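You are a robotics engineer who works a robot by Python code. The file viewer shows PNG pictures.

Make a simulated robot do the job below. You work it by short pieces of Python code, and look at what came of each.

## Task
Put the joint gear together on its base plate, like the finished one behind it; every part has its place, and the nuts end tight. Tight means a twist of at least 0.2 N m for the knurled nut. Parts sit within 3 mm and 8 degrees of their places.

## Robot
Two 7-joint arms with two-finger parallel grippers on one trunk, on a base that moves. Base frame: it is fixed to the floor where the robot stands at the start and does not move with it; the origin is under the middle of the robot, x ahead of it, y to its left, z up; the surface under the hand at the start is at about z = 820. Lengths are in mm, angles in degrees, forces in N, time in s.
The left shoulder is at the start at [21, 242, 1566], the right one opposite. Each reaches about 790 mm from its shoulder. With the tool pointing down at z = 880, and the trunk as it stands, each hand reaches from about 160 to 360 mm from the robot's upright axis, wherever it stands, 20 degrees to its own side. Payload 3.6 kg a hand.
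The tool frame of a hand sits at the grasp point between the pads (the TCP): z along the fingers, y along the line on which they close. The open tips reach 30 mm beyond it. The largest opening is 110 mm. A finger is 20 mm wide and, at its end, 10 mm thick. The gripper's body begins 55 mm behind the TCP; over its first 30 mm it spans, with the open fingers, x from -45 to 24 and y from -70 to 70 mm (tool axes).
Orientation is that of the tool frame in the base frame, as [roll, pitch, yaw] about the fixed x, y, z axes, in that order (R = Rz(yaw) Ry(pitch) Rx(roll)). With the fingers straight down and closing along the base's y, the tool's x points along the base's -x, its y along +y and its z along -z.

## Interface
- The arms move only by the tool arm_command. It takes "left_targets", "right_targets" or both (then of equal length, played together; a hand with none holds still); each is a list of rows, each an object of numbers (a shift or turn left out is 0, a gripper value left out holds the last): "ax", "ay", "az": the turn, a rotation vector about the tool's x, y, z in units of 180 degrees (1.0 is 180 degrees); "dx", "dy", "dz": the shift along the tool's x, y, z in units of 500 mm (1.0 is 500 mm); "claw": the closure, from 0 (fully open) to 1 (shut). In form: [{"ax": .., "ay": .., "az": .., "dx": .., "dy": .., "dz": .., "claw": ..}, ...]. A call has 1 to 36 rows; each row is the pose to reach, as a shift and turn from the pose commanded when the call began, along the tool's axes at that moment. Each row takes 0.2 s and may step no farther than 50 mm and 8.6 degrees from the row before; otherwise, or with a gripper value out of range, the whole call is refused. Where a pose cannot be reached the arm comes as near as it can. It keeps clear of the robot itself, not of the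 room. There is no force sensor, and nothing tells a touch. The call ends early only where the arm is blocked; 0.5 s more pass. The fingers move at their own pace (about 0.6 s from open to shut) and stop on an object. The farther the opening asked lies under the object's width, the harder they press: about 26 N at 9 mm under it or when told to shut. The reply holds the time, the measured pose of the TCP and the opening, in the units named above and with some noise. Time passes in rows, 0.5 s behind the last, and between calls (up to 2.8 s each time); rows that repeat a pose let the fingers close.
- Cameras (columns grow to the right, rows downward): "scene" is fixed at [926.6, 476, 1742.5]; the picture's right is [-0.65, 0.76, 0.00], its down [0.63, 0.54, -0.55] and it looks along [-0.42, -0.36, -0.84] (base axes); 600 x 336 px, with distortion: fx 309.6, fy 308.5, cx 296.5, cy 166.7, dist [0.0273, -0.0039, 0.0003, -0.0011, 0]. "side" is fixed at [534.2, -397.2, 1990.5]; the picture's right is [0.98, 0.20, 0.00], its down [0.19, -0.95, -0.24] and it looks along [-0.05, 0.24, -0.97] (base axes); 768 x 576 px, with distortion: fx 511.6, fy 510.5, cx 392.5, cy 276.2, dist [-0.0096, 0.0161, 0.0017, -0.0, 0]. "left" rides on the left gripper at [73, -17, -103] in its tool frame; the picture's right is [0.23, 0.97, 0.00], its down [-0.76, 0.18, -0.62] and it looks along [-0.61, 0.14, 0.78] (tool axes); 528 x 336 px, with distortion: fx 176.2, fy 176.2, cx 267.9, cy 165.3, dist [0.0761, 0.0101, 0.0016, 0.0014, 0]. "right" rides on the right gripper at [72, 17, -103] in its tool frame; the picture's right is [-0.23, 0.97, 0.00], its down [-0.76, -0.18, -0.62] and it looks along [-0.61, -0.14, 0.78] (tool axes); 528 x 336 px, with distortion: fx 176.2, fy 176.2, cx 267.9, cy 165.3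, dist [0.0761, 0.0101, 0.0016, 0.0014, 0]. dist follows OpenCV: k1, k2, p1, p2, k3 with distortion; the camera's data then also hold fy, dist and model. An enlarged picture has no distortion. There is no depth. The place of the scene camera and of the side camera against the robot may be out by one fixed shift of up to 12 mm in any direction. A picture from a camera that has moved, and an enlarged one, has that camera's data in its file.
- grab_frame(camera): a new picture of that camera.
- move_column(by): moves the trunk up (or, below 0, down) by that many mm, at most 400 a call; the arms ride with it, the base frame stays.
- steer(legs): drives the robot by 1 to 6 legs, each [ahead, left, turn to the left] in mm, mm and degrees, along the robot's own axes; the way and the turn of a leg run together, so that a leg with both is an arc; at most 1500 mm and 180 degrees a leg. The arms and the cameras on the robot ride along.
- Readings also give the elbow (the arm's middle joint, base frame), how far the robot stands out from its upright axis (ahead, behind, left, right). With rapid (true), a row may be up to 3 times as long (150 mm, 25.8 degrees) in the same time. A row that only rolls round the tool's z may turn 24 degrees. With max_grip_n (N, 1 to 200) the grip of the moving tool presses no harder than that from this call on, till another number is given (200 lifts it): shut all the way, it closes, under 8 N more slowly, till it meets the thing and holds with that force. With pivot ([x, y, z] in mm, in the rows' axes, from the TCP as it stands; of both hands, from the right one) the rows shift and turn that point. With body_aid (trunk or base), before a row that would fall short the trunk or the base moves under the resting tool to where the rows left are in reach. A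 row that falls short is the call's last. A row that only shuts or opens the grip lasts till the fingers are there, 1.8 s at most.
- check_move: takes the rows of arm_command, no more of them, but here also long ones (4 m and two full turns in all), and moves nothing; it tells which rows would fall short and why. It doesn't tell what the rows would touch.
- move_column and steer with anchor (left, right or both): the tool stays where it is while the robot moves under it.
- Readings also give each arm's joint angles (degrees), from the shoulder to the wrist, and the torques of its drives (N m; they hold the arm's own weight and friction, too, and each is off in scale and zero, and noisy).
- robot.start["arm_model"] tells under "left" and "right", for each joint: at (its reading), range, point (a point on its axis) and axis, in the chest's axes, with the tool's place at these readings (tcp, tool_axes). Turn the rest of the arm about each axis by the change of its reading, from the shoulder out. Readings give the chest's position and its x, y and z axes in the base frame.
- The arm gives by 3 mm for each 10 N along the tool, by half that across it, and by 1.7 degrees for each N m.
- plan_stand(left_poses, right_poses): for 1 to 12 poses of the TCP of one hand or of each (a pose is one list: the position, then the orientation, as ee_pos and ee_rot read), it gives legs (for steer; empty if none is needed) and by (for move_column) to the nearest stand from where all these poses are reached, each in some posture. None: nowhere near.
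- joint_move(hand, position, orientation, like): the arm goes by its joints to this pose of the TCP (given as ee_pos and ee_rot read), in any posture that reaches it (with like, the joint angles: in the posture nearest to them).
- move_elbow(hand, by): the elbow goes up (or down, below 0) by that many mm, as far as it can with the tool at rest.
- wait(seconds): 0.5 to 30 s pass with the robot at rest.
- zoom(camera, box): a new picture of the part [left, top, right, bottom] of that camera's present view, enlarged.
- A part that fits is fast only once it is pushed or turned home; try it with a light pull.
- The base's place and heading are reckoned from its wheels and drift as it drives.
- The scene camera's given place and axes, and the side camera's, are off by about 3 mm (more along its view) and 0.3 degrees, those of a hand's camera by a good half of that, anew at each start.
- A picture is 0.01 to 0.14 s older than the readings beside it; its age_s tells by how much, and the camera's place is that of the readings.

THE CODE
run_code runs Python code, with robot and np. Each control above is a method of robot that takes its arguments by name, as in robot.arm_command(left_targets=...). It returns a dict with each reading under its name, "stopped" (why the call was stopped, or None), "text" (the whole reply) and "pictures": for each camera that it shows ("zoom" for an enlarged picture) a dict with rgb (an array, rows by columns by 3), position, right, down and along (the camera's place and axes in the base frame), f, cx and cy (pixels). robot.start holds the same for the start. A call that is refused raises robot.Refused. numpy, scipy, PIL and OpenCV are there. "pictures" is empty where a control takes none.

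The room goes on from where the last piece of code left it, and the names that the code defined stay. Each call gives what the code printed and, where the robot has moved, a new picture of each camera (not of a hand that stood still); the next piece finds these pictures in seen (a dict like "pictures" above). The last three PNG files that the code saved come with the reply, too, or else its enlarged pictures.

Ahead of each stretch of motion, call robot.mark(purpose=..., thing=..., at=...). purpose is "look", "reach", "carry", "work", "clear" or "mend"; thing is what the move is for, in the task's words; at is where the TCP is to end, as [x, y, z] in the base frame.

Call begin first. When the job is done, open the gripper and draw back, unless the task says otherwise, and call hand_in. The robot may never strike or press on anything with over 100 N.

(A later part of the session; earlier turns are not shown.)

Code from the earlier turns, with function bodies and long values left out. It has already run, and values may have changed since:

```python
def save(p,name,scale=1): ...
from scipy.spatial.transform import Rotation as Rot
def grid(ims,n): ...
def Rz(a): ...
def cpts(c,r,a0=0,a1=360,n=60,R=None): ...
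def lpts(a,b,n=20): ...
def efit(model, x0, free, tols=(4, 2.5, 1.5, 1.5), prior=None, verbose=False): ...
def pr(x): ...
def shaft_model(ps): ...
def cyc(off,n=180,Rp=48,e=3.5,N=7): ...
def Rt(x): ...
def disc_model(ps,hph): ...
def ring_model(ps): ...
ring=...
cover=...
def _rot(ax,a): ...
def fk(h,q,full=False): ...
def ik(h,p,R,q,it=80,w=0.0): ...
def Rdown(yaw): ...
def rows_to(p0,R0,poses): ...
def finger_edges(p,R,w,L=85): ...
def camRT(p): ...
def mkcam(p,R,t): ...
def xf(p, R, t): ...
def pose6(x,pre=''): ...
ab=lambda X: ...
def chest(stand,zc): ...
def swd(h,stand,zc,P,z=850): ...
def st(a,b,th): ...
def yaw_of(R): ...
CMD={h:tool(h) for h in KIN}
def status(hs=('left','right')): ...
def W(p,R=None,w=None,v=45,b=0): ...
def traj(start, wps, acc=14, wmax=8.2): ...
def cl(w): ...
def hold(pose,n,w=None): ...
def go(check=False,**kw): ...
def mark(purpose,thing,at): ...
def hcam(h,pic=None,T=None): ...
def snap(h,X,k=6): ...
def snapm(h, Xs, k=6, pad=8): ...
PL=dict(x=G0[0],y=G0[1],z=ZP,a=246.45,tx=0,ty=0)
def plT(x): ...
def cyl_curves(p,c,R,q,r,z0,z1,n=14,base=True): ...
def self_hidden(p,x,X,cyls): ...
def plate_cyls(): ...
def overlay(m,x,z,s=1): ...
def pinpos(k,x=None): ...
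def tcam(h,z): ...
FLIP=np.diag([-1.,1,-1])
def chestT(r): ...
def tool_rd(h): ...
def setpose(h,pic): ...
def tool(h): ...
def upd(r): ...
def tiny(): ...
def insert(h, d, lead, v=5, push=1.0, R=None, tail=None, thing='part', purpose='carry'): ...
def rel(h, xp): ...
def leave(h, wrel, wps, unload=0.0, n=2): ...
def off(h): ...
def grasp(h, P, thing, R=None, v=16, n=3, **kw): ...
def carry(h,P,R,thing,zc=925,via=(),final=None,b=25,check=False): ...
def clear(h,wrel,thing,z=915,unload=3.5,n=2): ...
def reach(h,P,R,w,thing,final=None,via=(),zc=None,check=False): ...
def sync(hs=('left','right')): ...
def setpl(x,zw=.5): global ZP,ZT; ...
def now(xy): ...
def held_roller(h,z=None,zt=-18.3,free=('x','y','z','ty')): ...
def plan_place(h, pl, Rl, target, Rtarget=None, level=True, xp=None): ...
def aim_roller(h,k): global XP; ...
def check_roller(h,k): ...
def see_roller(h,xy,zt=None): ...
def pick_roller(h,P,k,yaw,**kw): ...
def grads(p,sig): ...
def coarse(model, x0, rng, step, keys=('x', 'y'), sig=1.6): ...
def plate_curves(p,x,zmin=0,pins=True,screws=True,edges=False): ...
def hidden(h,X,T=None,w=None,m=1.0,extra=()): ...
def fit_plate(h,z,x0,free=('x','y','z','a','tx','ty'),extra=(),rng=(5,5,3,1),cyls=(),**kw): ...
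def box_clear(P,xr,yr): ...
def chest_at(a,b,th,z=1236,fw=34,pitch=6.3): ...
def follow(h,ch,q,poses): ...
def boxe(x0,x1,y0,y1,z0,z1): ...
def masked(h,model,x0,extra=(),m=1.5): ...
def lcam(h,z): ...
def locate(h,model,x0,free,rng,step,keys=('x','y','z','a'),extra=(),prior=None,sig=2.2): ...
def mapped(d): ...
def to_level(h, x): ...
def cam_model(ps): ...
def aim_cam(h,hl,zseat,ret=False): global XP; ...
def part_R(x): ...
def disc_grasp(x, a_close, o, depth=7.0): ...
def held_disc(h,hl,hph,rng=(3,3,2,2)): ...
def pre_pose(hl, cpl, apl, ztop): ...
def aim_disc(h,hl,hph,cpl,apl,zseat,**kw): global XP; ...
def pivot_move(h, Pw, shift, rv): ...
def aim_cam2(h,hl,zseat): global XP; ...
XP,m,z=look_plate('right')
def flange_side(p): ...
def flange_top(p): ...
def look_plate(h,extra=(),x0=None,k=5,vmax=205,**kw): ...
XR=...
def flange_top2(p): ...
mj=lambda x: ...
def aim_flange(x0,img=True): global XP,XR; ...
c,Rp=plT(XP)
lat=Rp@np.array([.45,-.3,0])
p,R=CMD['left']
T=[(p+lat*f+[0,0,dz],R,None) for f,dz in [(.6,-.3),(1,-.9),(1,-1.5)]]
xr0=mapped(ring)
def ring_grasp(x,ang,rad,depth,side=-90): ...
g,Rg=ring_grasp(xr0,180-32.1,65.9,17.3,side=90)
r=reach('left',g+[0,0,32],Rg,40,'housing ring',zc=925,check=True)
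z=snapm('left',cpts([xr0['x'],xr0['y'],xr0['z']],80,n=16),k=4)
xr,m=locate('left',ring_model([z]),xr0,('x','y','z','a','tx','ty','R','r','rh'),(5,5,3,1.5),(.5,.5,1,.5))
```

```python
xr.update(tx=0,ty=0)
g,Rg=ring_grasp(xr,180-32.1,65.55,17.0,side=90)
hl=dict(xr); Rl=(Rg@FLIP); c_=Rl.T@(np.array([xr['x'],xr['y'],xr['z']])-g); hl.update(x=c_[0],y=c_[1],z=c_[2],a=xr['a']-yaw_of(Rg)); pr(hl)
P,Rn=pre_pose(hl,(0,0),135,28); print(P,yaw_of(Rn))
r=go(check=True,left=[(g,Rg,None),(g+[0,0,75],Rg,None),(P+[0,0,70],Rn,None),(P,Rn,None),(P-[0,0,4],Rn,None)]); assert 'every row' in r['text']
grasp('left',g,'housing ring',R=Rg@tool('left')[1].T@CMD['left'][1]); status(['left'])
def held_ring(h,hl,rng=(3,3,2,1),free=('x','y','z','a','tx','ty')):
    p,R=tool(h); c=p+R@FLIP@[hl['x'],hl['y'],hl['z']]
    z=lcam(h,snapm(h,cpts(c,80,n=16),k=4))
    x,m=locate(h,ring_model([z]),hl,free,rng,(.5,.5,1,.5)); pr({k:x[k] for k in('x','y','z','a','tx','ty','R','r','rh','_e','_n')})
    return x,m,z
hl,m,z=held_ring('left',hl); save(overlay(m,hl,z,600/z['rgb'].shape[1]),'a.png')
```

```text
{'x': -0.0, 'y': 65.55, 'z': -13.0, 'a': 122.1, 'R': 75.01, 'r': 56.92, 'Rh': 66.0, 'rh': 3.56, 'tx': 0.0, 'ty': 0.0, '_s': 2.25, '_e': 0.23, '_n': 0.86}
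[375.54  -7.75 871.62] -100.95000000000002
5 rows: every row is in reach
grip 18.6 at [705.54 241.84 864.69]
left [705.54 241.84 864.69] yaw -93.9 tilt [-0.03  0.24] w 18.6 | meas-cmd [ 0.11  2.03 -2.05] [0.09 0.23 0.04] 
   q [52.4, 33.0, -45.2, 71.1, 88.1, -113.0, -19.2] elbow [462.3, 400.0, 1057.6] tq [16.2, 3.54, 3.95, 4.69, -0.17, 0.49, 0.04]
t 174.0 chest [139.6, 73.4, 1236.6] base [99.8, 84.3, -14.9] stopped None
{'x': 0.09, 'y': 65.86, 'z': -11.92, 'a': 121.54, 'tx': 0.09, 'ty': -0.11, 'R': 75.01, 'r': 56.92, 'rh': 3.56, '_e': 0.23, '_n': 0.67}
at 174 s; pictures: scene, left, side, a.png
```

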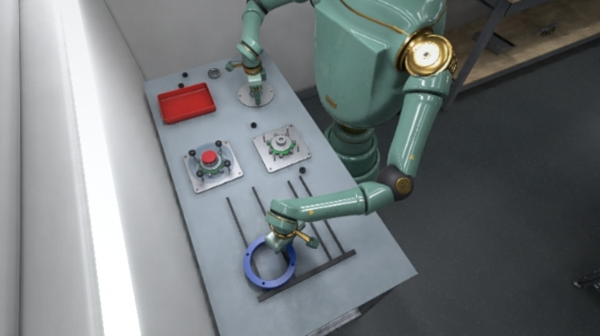

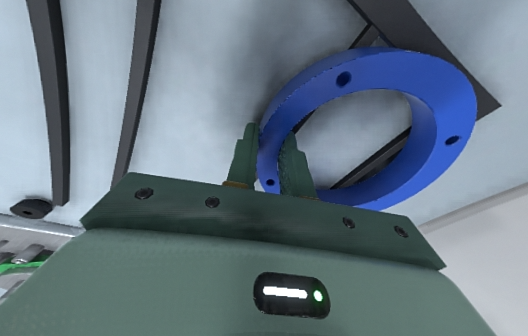

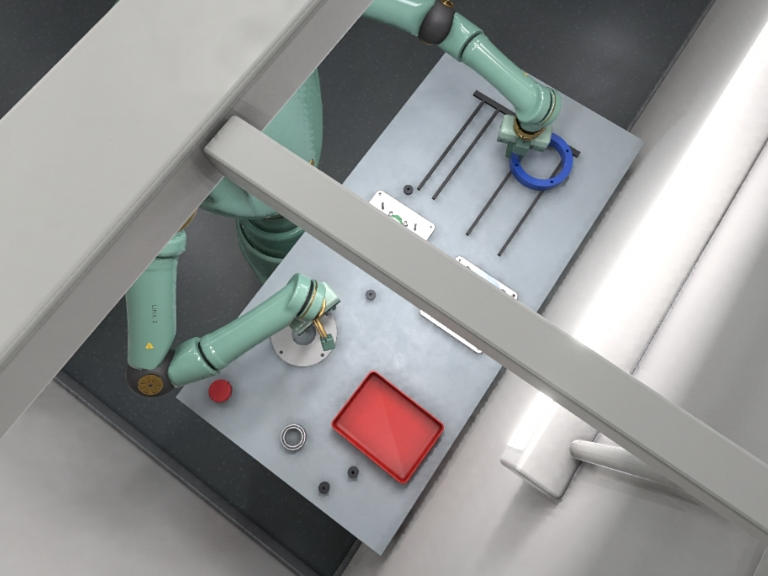

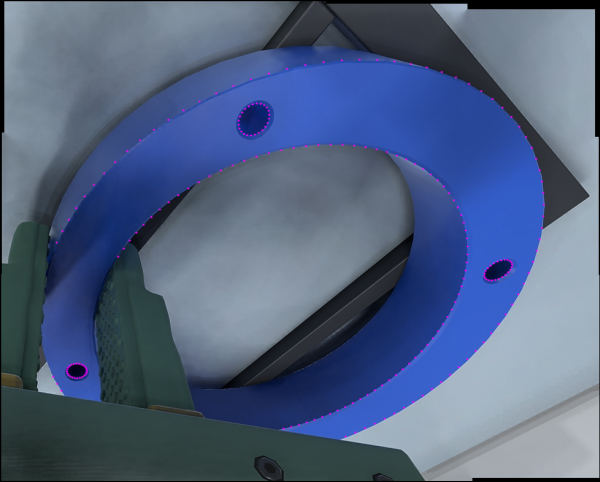

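```python
p,R=CMD['left']; P,Rn=pre_pose(hl,(0,0),135,28)
mark('carry','housing ring',P)
go(left=traj(CMD['left'],[W(p+[0,0,70],R,v=25,b=30),W(p+[-60,-45,80],R,v=25)],acc=8)); status(['left'])
hl2,m,z=held_ring('left',hl); save(overlay(m,hl2,z,500/z['rgb'].shape[1]),'a.png')
```

```text
left [647.08 195.5  945.47] yaw -93.9 tilt [-0.48  0.11] w 18.6 | meas-cmd [ 1.64  0.69 -1.27] [-0.05  0.69 -0.  ] 
   q [58.1, 38.5, -52.3, 93.9, 107.7, -128.5, 9.4] elbow [472.4, 418.5, 1087.6] tq [17.88, 3.22, 6.74, 4.61, -0.31, 0.16, 0.12]
t 176.1 chest [140.0, 75.3, 1237.7] base [99.8, 84.3, -14.9] stopped None
{'x': 0.43, 'y': 65.97, 'z': -12.21, 'a': 121.28, 'tx': -0.13, 'ty': -0.2, 'R': 75.01, 'r': 56.92, 'rh': 3.56, '_e': 0.24, '_n': 0.67}
at 176 s; pictures: scene, left, side, a.png
```

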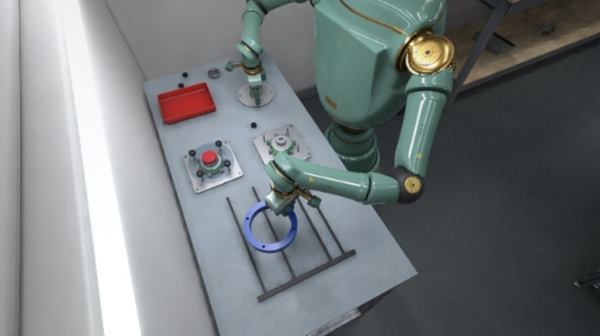

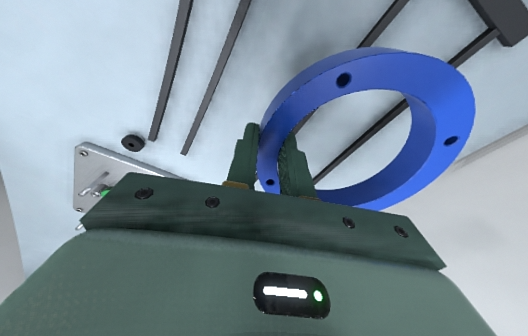

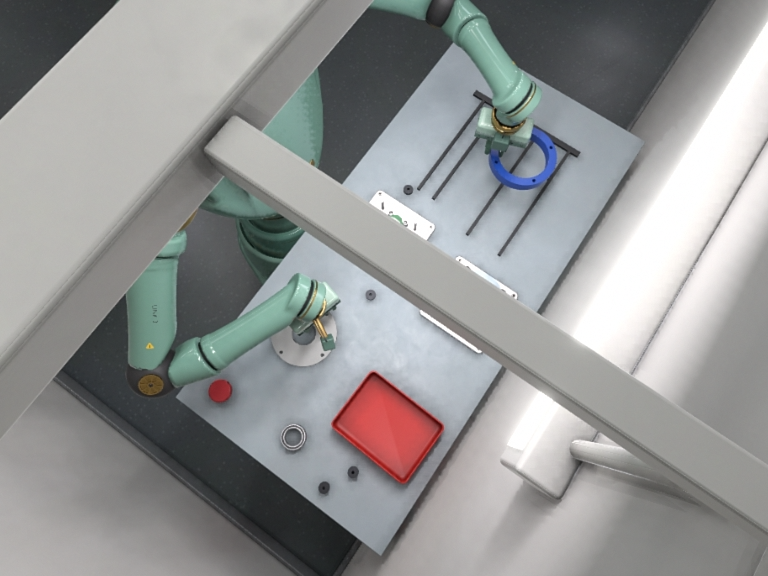

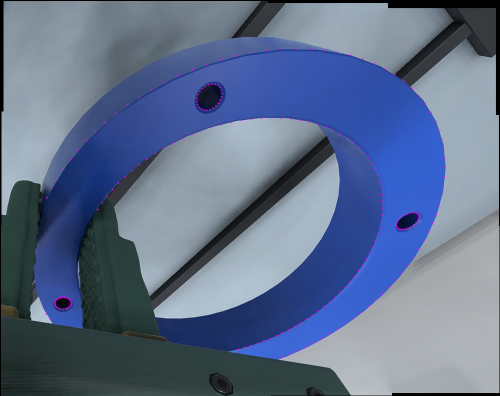

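```python
hl=hl2; P,Rn=pre_pose(hl,(0,0),135,82.5); Rn=Rot.from_rotvec(np.radians([0,-.4,0])).as_matrix()@Rn; P=P-.5*off('left')
T=traj(CMD['left'],[W([P[0],P[1],946],Rn,b=18),W(P,Rn,v=15)],acc=10)
r=go(check=True,left=T); assert 'every row' in r['text']
go(left=T); status(['left'])
EXTRA_CYL=[(np.array([0,0,0]),36.5,18,26),(np.array([0,0,0]),18,26,44),(np.array([-3.5,0,0]),41,9,18)]
def aim_ring(h,hl,H,apl,zseat,rr=66,rw=10,**kw):
    global XP
    hl2,mh,zh=held_ring(h,hl,rng=(1,1,1,.5))
    ex=[(-(hl2['x']+rr*np.cos(t)),hl2['y']+rr*np.sin(t),-hl2['z'],-hl2['z']+H,rw) for t in np.linspace(0,2*np.pi,40,endpoint=False)]
    XP,m,z=look_plate(h,extra=ex,**kw); pr(XP)
    Rl=part_R(hl2); pl=np.array([hl2['x'],hl2['y'],hl2['z']])-H*Rl[:,2]; c,Rp=plT(XP); p,R=tool(h)
    d,Rn,rv=plan_place(h,pl,Rl,c+Rp@[0,0,zseat],Rtarget=XP['a']+apl,xp=XP)
    Rw=Rp.T@R@FLIP@Rl; b=Rp.T@(p+R@FLIP@pl-c)
    print('shift',d,'turn',rv,'bottom in plate frame',b)
    print('holes against studs',[(b+Rw@Rz(90*k)@[66,0,0]-Rz(apl+90*k)@[66,0,0]).round(2).tolist() for k in range(4)])
    save(grid([overlay(m,XP,z,700/z['rgb'].shape[1]),overlay(mh,hl2,zh,460/zh['rgb'].shape[1])],2),'a.png')
    return d,Rn,hl2
d,Rn,hl=aim_ring('left',hl,28,135,0)
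```

```text
13 rows: every row is in reach
left [378.24  -6.72 924.64] yaw -100.2 tilt [0.46 0.31] w 18.4 | meas-cmd [ 4.06  1.84 -1.19] [ 0.13  0.1  -0.07] 
   q [61.1, 9.1, -83.6, 116.1, 106.8, -132.6, 64.2] elbow [473.5, 260.3, 1058.2] tq [14.08, -2.06, 5.61, 5.44, -0.38, -0.16, 0.23]
t 179.1 chest [139.6, 75.0, 1237.8] base [99.8, 84.3, -14.9] stopped None
{'x': 0.52, 'y': 65.97, 'z': -12.33, 'a': 121.21, 'tx': -0.18, 'ty': -0.23, 'R': 75.01, 'r': 56.92, 'rh': 3.56, '_e': 0.26, '_n': 0.68}
{'x': 441.69, 'y': -21.05, 'z': 830.2, 'a': 246.11, 'tx': 0.01, 'ty': -0.01, '_s': 3.65, '_e': 0.14, '_n': 0.7}
shift [ -1.45  -2.3  -54.31] turn [-0.11  0.24  0.11] bottom in plate frame [-2.72  0.55 54.56]
holes against studs [[-2.63, 0.64, 54.86], [-2.8, 0.64, 54.58], [-2.8, 0.46, 54.26], [-2.63, 0.46, 54.53]]
at 179 s; pictures: scene, left, side, a.png
```

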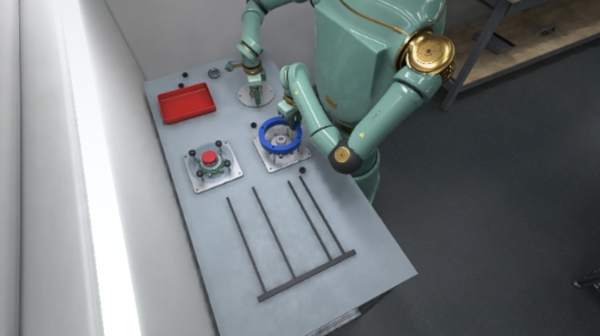

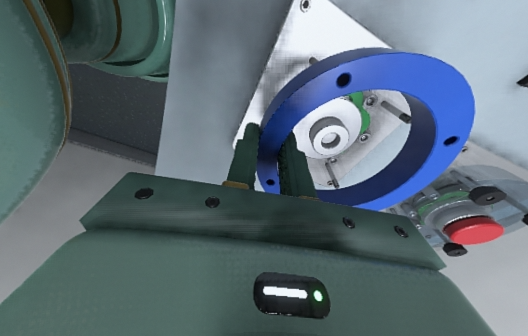

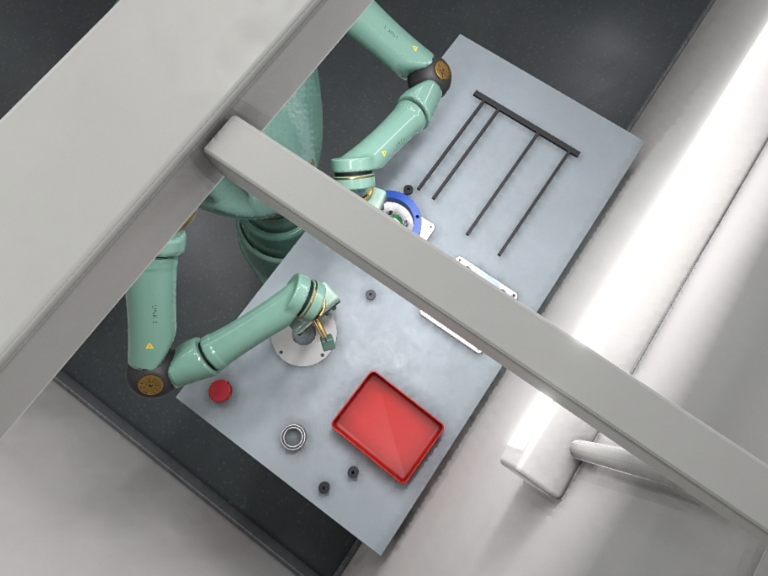

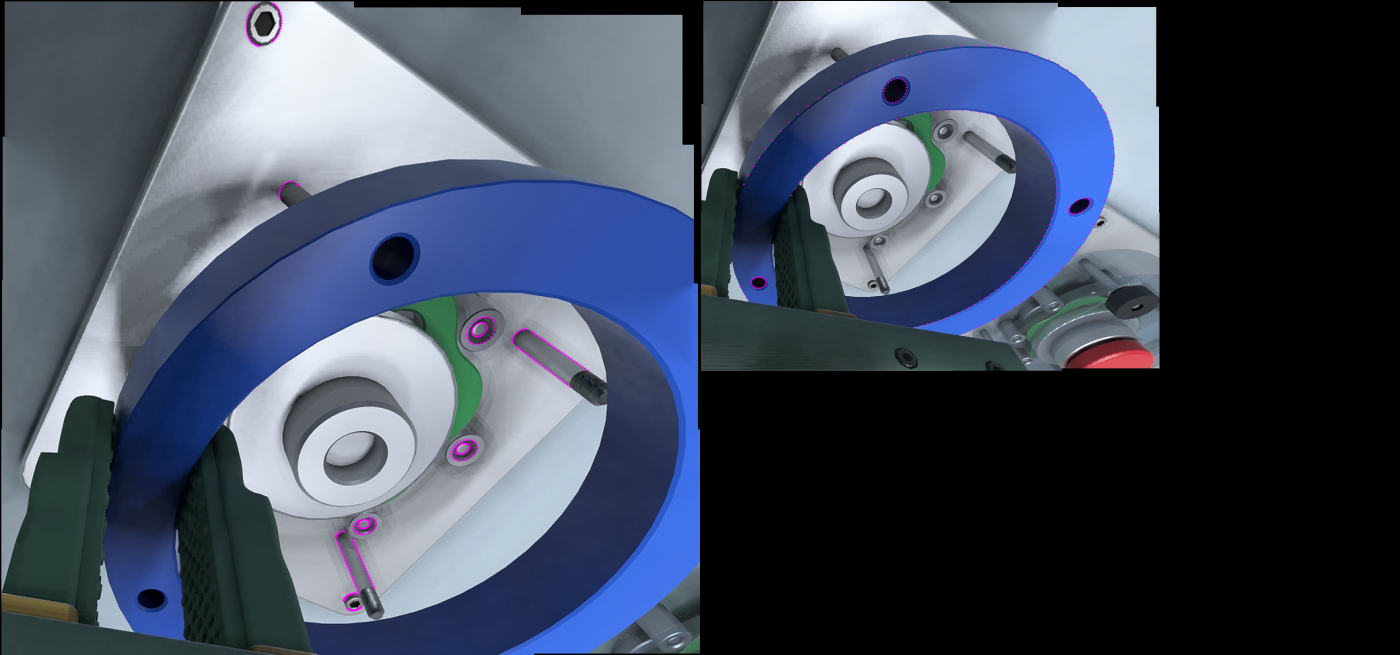

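```python
def glide(h,d,Rn=None,n=5,nlat=None):
    # a smooth short move: sideways part and turn finish after nlat rows, the height runs through all n
    p,R=CMD[h]; Rn=R if Rn is None else Rn; rv=Rot.from_matrix(Rn@R.T).as_rotvec(); nlat=nlat or n; T=[]
    ss=lambda t:.5-.5*np.cos(np.pi*min(t,1))
    for i in range(1,n+1):
        f=ss(i/nlat); T.append((p+[d[0]*f,d[1]*f,d[2]*(.5*ss(i/n)+.5*i/n)],Rot.from_rotvec(rv*f).as_matrix()@R,None))
    return T
go(left=glide('left',np.array([.85*d[0],.85*d[1],d[2]+48.3]),Rn,n=5,nlat=4)); status(['left'])
d,Rn,hl=aim_ring('left',hl,28,135,0)
```

```text
left [374.91  -9.12 918.35] yaw -100.2 tilt [ 0.18 -0.03] w 18.4 | meas-cmd [ 1.96  1.39 -1.47] [-0.09  0.14 -0.21] 
   q [59.9, 8.8, -83.6, 115.3, 105.2, -132.0, 63.1] elbow [470.6, 255.5, 1052.5] tq [13.6, -3.15, 5.41, 5.23, -0.42, -0.01, 0.24]
t 180.5 chest [139.6, 75.1, 1237.8] base [99.8, 84.3, -14.9] stopped None
{'x': 0.52, 'y': 65.98, 'z': -12.34, 'a': 121.2, 'tx': -0.18, 'ty': -0.22, 'R': 75.01, 'r': 56.92, 'rh': 3.56, '_e': 0.26, '_n': 0.67}
{'x': 440.22, 'y': -20.94, 'z': 830.1, 'a': 246.13, 'tx': -0.02, 'ty': -0.01, '_s': 3.55, '_e': 0.17, '_n': 0.65}
shift [  0.39   0.2  -48.11] turn [ 0.2  -0.04  0.15] bottom in plate frame [ 0.66 -0.18 48.11]
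holes against studs [[0.79, -0.06, 47.98], [0.54, -0.06, 47.92], [0.54, -0.31, 48.24], [0.79, -0.31, 48.3]]
at 181 s; pictures: scene, left, side, a.png
```

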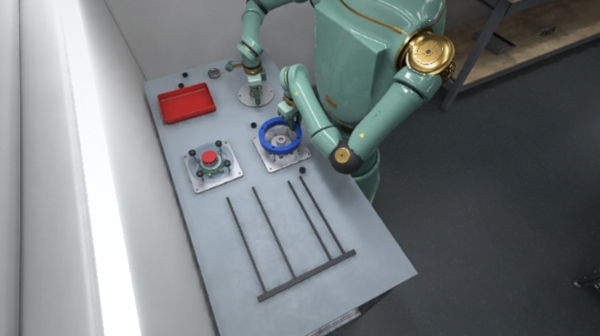

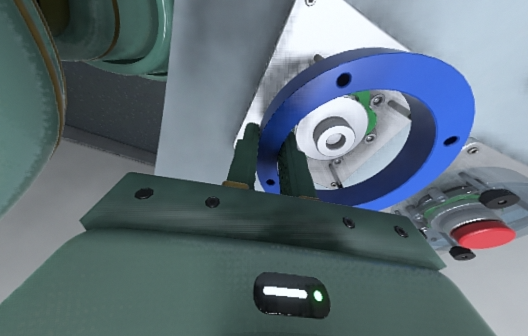

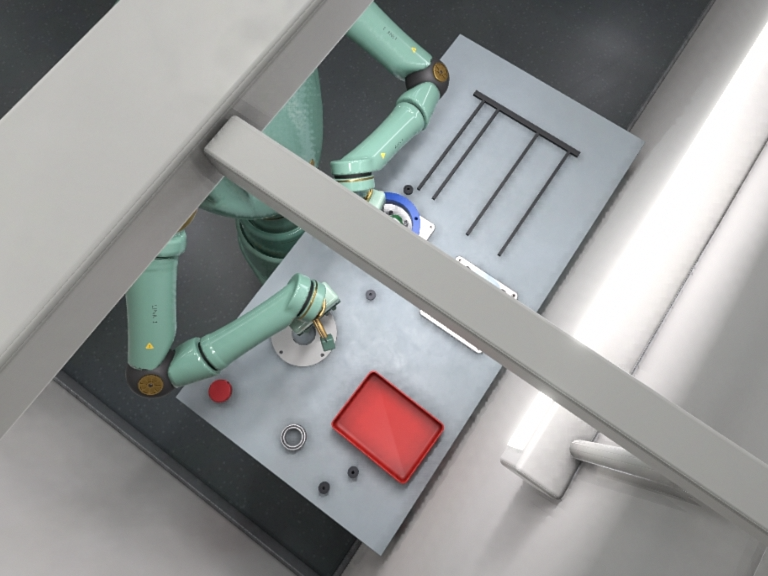

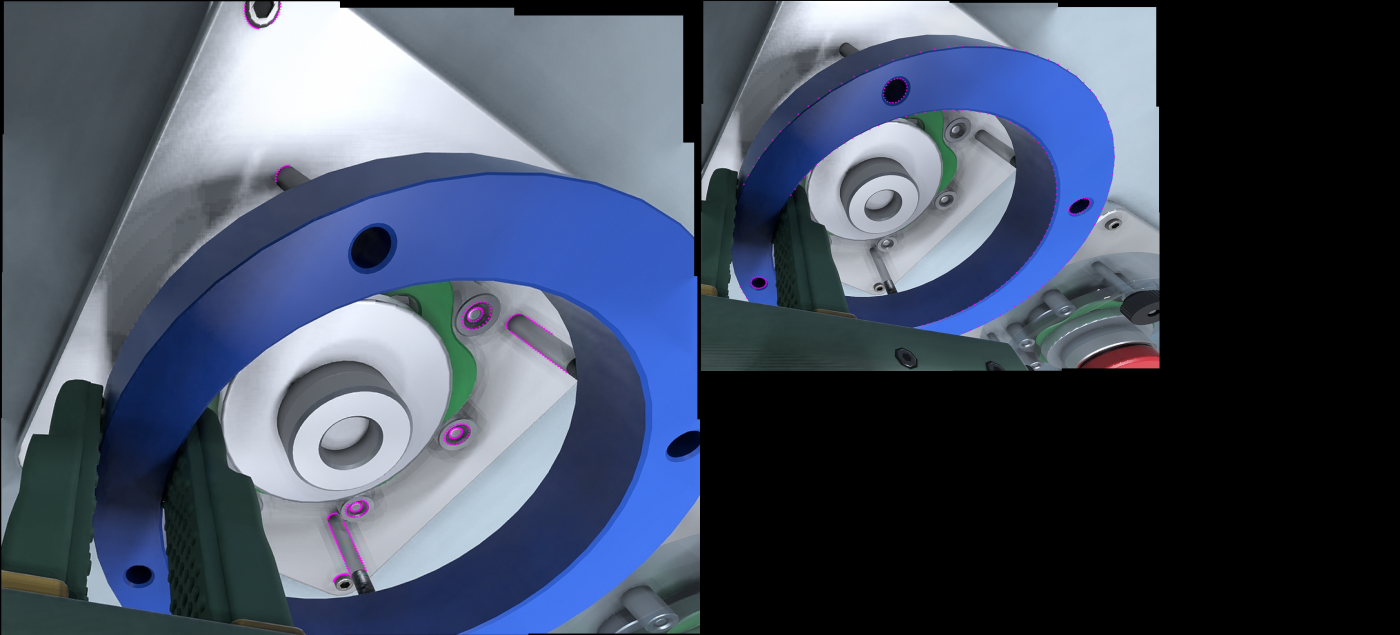

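```python
c,Rp=plT(XP)
go(left=glide('left',Rp@np.array([-.35,.05,-12]),None,n=6,nlat=2)); status(['left'])
d,Rn,hl=aim_ring('left',hl,28,135,0)
```

```text
left [374.44  -8.45 906.45] yaw -100.1 tilt [0.12 0.12] w 18.4 | meas-cmd [ 1.31  1.77 -1.36] [ 0.06  0.2  -0.1 ] 
   q [58.0, 9.0, -83.8, 114.4, 102.4, -131.2, 61.2] elbow [462.7, 260.9, 1043.7] tq [13.25, -2.54, 5.24, 5.87, -0.46, 0.01, 0.12]
t 182.0 chest [139.6, 75.1, 1237.8] base [99.8, 84.3, -14.9] stopped None
{'x': 0.5, 'y': 65.95, 'z': -12.25, 'a': 121.23, 'tx': -0.12, 'ty': -0.19, 'R': 75.01, 'r': 56.92, 'rh': 3.56, '_e': 0.25, '_n': 0.67}
{'x': 440.06, 'y': -20.25, 'z': 829.62, 'a': 246.18, 'tx': 0.01, 'ty': -0.01, '_s': 3.34, '_e': 0.19, '_n': 0.52}
shift [  0.73   0.16 -36.72] turn [ 0.05 -0.03  0.07] bottom in plate frame [ 0.55 -0.59 36.69]
holes against studs [[0.61, -0.53, 36.63], [0.49, -0.53, 36.65], [0.49, -0.65, 36.75], [0.61, -0.65, 36.73]]
at 182 s; pictures: scene, left, side, a.png
```

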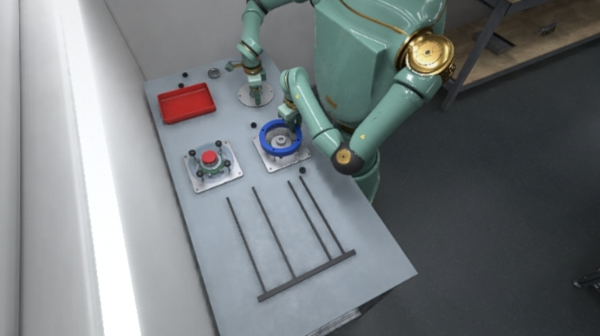

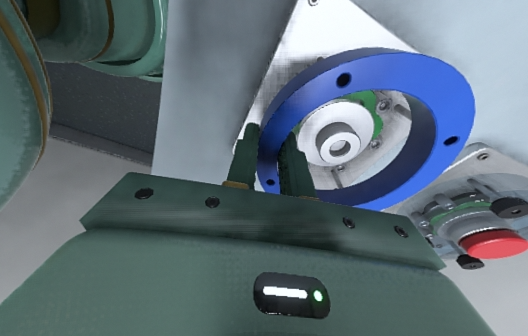

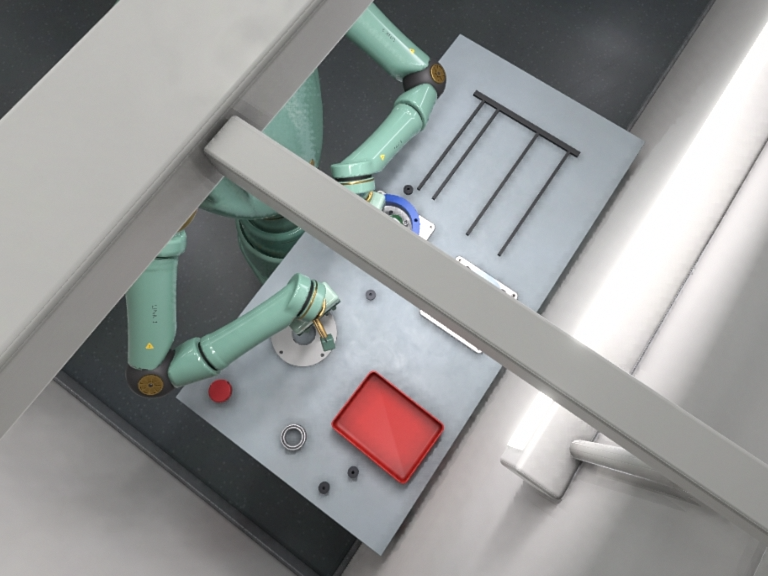

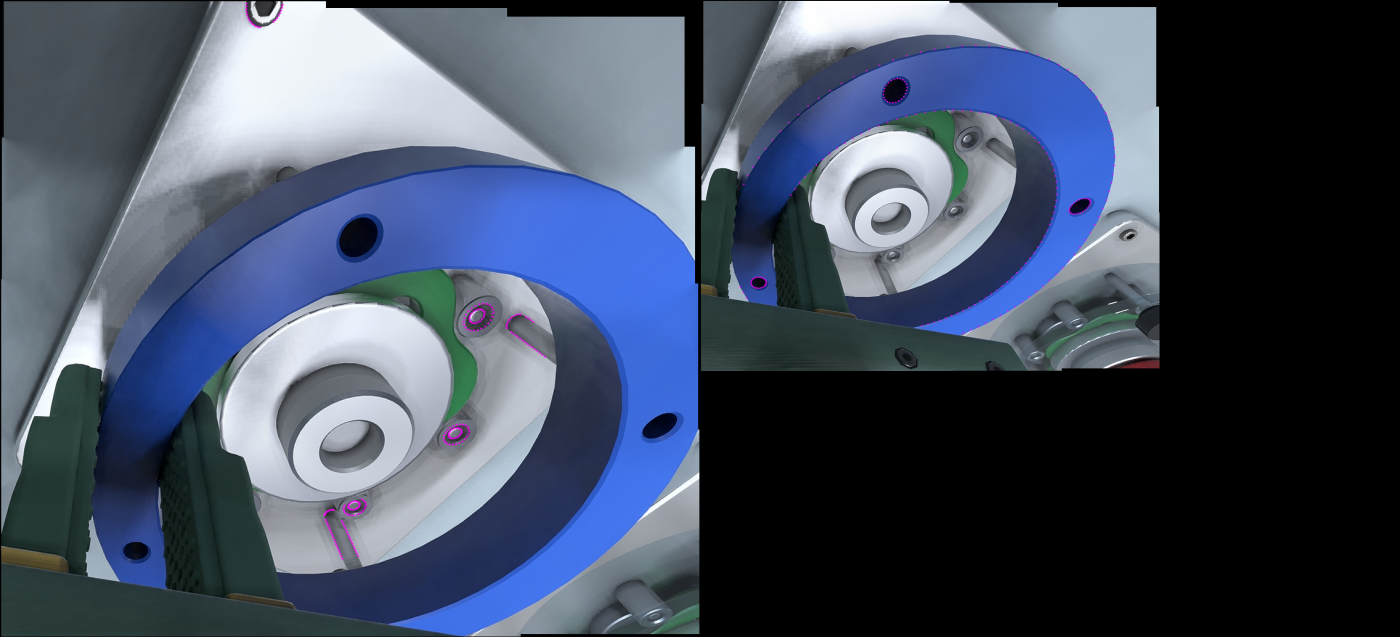

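```python
c,Rp=plT(XP); p,R=CMD['left']; lat=Rp@np.array([-.4,.4,0])
go(left=traj(CMD['left'],[W(p+lat+[0,0,-6],R,v=5,b=2),W(p+lat+[0,0,-32],R,v=7),W(p+lat+[0,0,-38.2],R,v=3)],acc=4)); status(['left'])
d,Rn,hl=aim_ring('left',hl,28,135,0,zmin=28)
```

```text
left [373.49  -8.85 870.31] yaw -100.1 tilt [0.4  0.17] w 18.4 | meas-cmd [-0.18  1.16  0.69] [ 0.11 -0.08 -0.06] 
   q [51.0, 9.2, -83.0, 110.6, 93.5, -129.4, 54.7] elbow [440.4, 269.1, 1014.1] tq [12.49, -4.25, 4.63, 7.11, -0.16, 0.33, 0.15]
t 184.1 chest [140.0, 75.2, 1237.2] base [99.8, 84.3, -14.9] stopped None
{'x': 0.44, 'y': 66.14, 'z': -12.5, 'a': 121.38, 'tx': 0.03, 'ty': -0.2, 'R': 75.01, 'r': 56.92, 'rh': 3.56, '_e': 0.48, '_n': 0.67}
{'x': 439.16, 'y': -20.38, 'z': 831.48, 'a': 246.23, 'tx': 0.02, 'ty': -0.16, '_s': 3.12, '_e': 0.25, '_n': 0.66}
shift [0.58 0.5  1.61] turn [ 0.04  0.31 -0.06] bottom in plate frame [ 0.56 -0.13 -1.25]
holes against studs [[0.51, -0.18, -1.02], [0.61, -0.18, -1.4], [0.61, -0.08, -1.48], [0.51, -0.08, -1.1]]
at 184 s; pictures: scene, left, side, a.png
```

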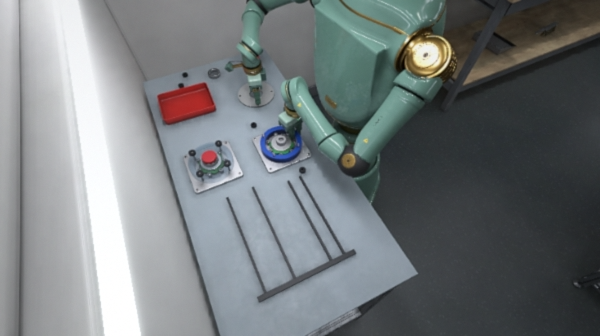

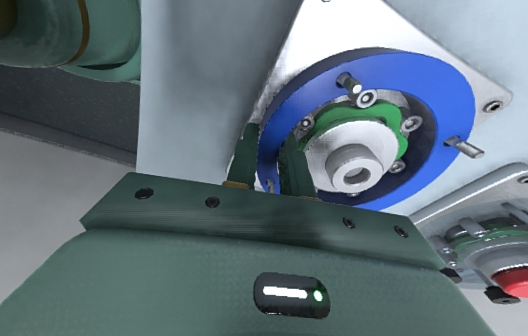

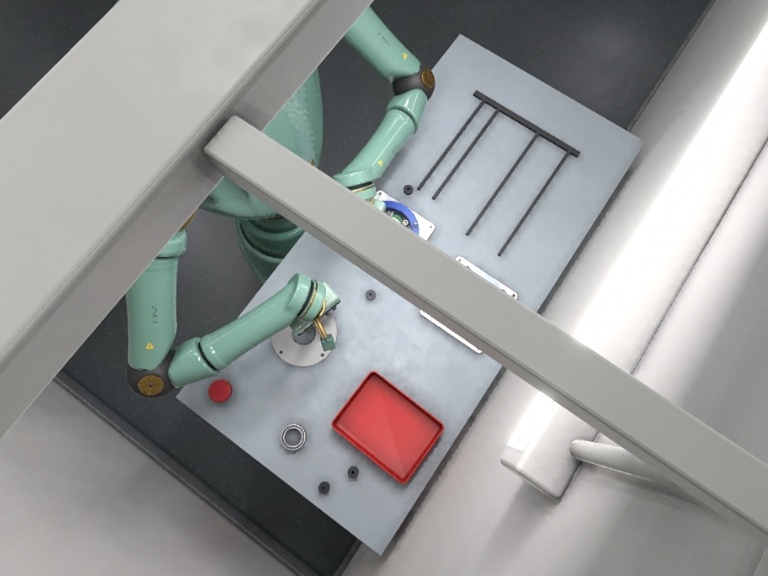

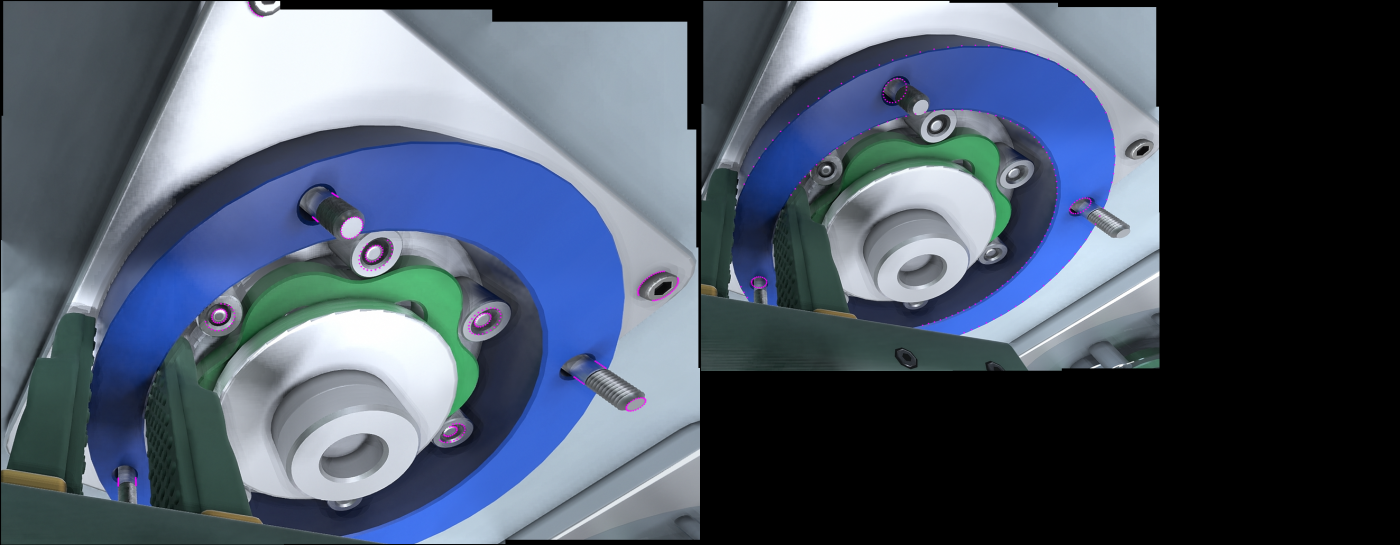

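```python
c,Rp=plT(XR); zr=snapm('right',[c+Rp@q for q in np.r_[cpts([0,0,0],80,n=16),cpts([0,0,46],70,n=16)]],k=6); zp=xf(zr,Rp.T,-Rp.T@c)
def ring_side(p):
    def m(x):
        C=p['position']; a=np.degrees(np.arctan2(C[1],C[0])); cc=lambda z:np.array([x['x'],x['y'],z])
        return [(p,cpts(cc(x['z0']),75,a-45,a+40,60)),(p,cpts(cc(x['z1']),74.3,a-45,a+40,60)),(p,cpts(cc(x['z1']),57.8,a-40,a+35,60))]
    return m
m=ring_side(zp); xs=efit(m,dict(x=0,y=0,z0=.5,z1=27),('z0','z1'),(6,4,2,1.5)); pr(xs)
save(overlay(m,xs,zp,1000/zp['rgb'].shape[1]),'a.png')
```

```text
{'x': 0.0, 'y': 0.0, 'z0': 0.74, 'z1': 27.38, '_e': 0.84, '_n': 0.79}
at 184 s; pictures: a.png
```

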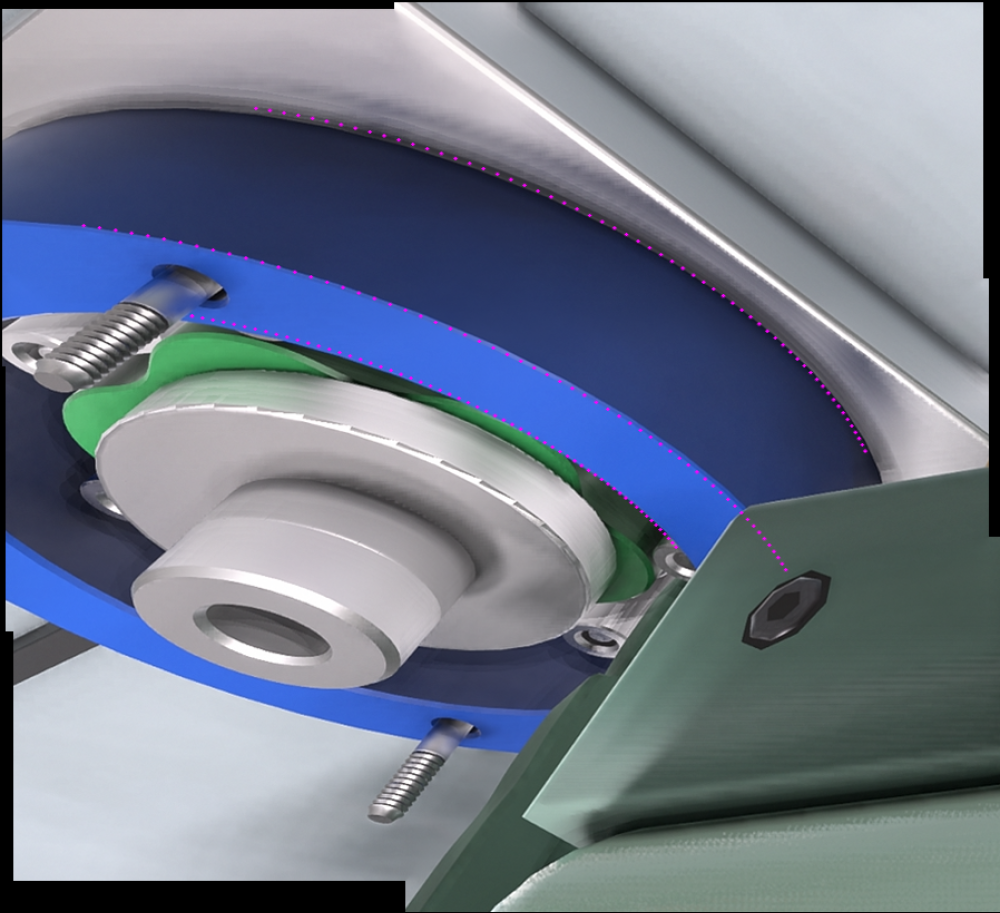

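```python
p,R=CMD['left']; park=np.array([500,280,940.])
T=leave('left',25,[W([p[0],p[1],935],R,v=22,b=18),W(park,Rdown(-179),w=25,v=40)],unload=0.5)
r=go(check=True,left=T); assert 'every row' in r['text']
mark('clear','housing ring',park); go(left=T); status()
EXTRA_CYL=[(np.array([0,0,0]),36.5,18,26),(np.array([0,0,0]),18,26,44)]+[(np.array([66*np.cos(t),66*np.sin(t),0]),9.5,0,27) for t in np.linspace(0,2*np.pi,36,endpoint=False)]
XL,m,z=look_plate('left',k=6,vmax=300,zmin=28,pins=False); pr(XL); save(overlay(m,XL,z,700/z['rgb'].shape[1]),'a.png')
x0=mapped(cover); x0.pop('h'); x0.update(tx=0,ty=0,Rh=66); z=snapm('right',cpts([x0['x'],x0['y'],x0['z']],80,n=16),k=5)
xc,m=locate('right',ring_model([z]),x0,('x','y','z','a','R','r','rh'),(5,5,3,1.5),(.5,.5,1,.5)); pr(x0); pr(xc); save(overlay(m,xc,z,700/z['rgb'].shape[1]),'b.png')
```

```text
18 rows: every row is in reach
left [501.52 280.54 939.46] yaw -179.1 tilt [-0.03 -0.06] w 25.8 | meas-cmd [ 1.52  0.54 -0.54] [-0.06  0.03 -0.09] 
   q [26.4, 58.6, -32.1, 131.5, 108.7, -129.2, -65.3] elbow [366.9, 531.7, 1076.5] tq [8.73, 7.29, 3.85, 3.96, -0.2, 0.21, 0.15]
right [ 328.57 -251.21  883.88] yaw 142.4 tilt [-0.19  0.03] w 65.8 | meas-cmd [-0.12 -1.48  0.98] [0.03 0.19 0.05] 
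   q [23.0, 58.7, -43.7, 132.7, 91.3, -115.9, -60.6] elbow [101.5, -430.0, 1070.2] tq [6.59, 3.63, 6.53, 4.22, 0.17, -0.06, 0.16]
t 188.5 chest [139.5, 75.2, 1237.3] base [99.8, 84.3, -14.9] stopped None
{'x': 439.4, 'y': -20.17, 'z': 831.97, 'a': 246.17, 'tx': -0.08, 'ty': 0.06, '_s': 3.0, '_e': 0.16, '_n': 0.98}
{'x': 298.57, 'y': -288.92, 'z': 825.14, 'a': 52.3, 'R': 74.96, 'r': 27.37, 'Rh': 66.0, 'rh': 3.59, 'tx': 0.0, 'ty': 0.0}
{'x': 297.77, 'y': -289.07, 'z': 825.59, 'a': 52.37, 'R': 75.0, 'r': 27.29, 'Rh': 66.0, 'rh': 3.58, 'tx': 0.0, 'ty': 0.0, '_s': 2.63, '_e': 0.25, '_n': 0.82}
at 189 s; pictures: scene, left, side, a.png, b.png
```

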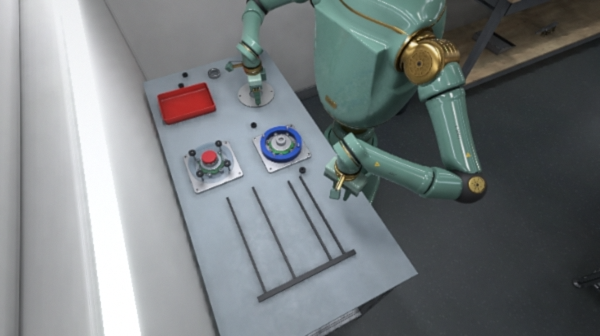

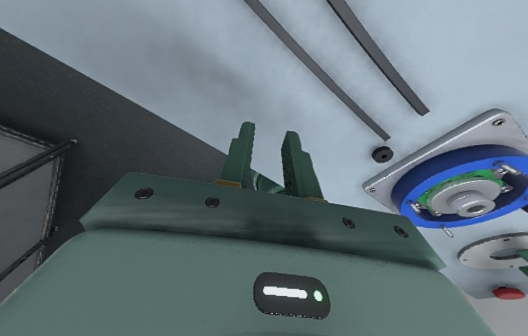

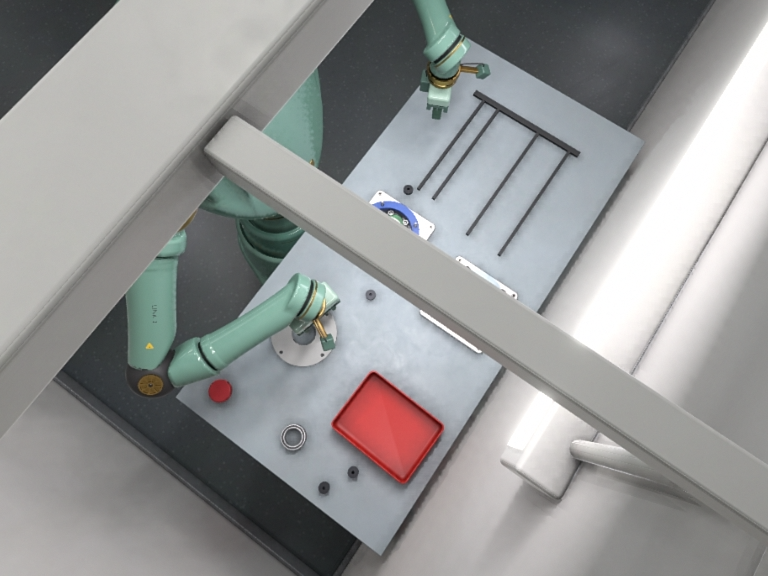

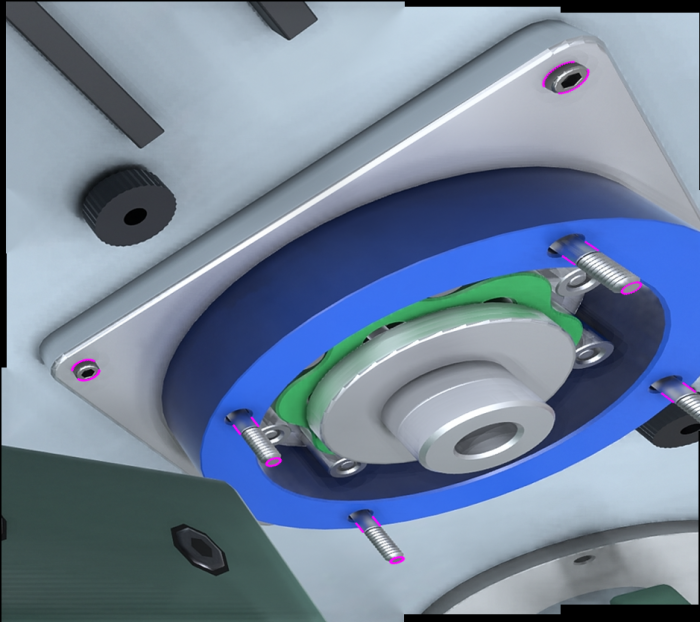

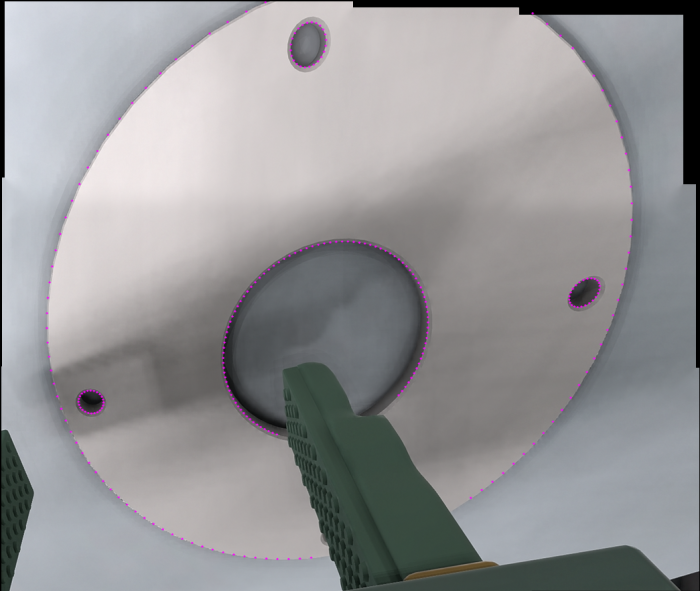

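```python
g,Rg=ring_grasp(xc,0,50.2,4.1,side=90); print(g,yaw_of(Rg))
grasp('right',g,'cover',R=Rg@tool('right')[1].T@CMD['right'][1],v=12); status(['right'])
hl=to_level('right',xc); pr(hl)
hl,m,z=held_ring('right',hl); save(overlay(m,hl,z,600/z['rgb'].shape[1]),'a.png')
```

```text
[ 328.42 -249.31  851.49] 142.3726599951951
grip 49.1 at [ 327.93 -246.39  851.44]
right [ 327.93 -246.39  851.44] yaw 142.5 tilt [ 0.08 -0.19] w 49.1 | meas-cmd [-0.61  1.44  0.93] [-0.16  0.1   0.17] 
   q [19.5, 56.0, -44.8, 128.9, 83.6, -111.8, -64.8] elbow [98.6, -420.4, 1053.4] tq [6.6, 3.58, 6.18, 4.63, 0.09, -0.07, 0.21]
t 190.7 chest [139.7, 75.1, 1236.7] base [99.8, 84.3, -14.9] stopped None
{'x': -1.98, 'y': 52.17, 'z': -25.95, 'a': -90.12, 'R': 75.0, 'r': 27.29, 'Rh': 66.0, 'rh': 3.58, 'tx': -0.1, 'ty': -0.18, '_s': 2.63, '_e': 0.25, '_n': 0.82}
{'x': 0.79, 'y': 50.17, 'z': -26.21, 'a': -91.37, 'tx': 0.01, 'ty': -0.29, 'R': 75.0, 'r': 27.29, 'rh': 3.58, '_e': 0.21, '_n': 0.71}
at 191 s; pictures: scene, right, side, a.png
```

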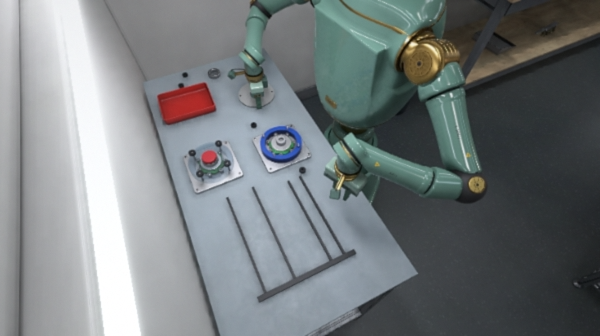

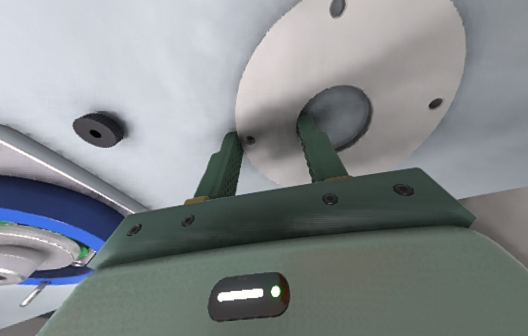

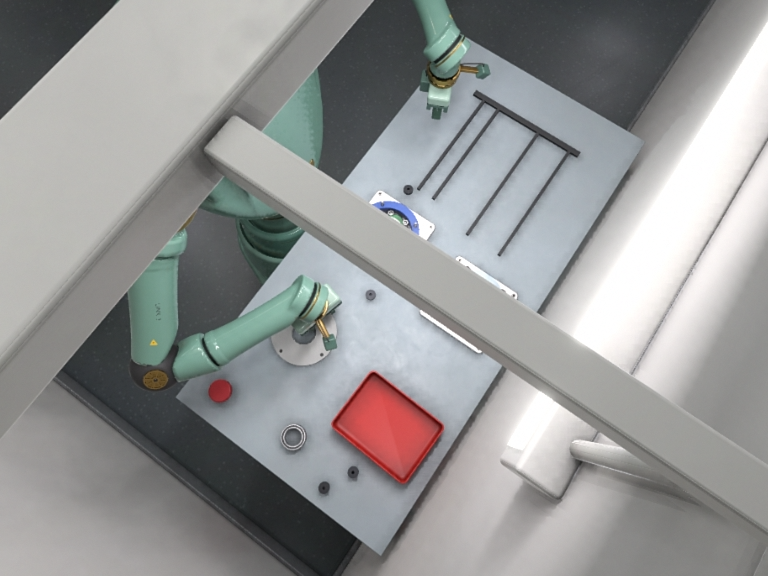

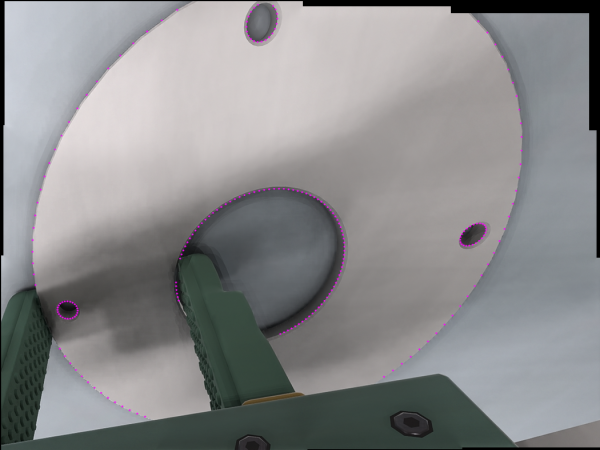

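```python
p,R=CMD['right']; P,Rn=pre_pose(hl,(0,0),135,33.5); print(P,yaw_of(Rn))
mark('carry','cover',P+[0,0,15])
go(right=traj(CMD['right'],[W(p+[0,0,22],R,v=8)],acc=4)); status(['right'])
hl2,m,z=held_ring('right',hl); save(overlay(m,hl2,z,400/z['rgb'].shape[1]),'a.png')
```

```text
[486.5   -1.59 890.34] 112.51663478972903
right [ 329.52 -248.66  872.38] yaw 142.4 tilt [0.34 0.05] w 49.1 | meas-cmd [ 0.98 -0.83 -0.14] [ 0.08 -0.15  0.03] 
   q [22.1, 58.0, -44.4, 131.7, 88.3, -114.1, -62.0] elbow [102.2, -427.3, 1063.4] tq [7.63, 4.21, 6.59, 5.05, 0.16, -0.21, 0.15]
t 192.1 chest [139.9, 74.9, 1236.7] base [99.8, 84.3, -14.9] stopped None
{'x': 0.8, 'y': 50.15, 'z': -26.16, 'a': -91.4, 'tx': 0.01, 'ty': -0.28, 'R': 75.0, 'r': 27.29, 'rh': 3.58, '_e': 0.24, '_n': 0.7}
at 192 s; pictures: scene, right, side, a.png
```

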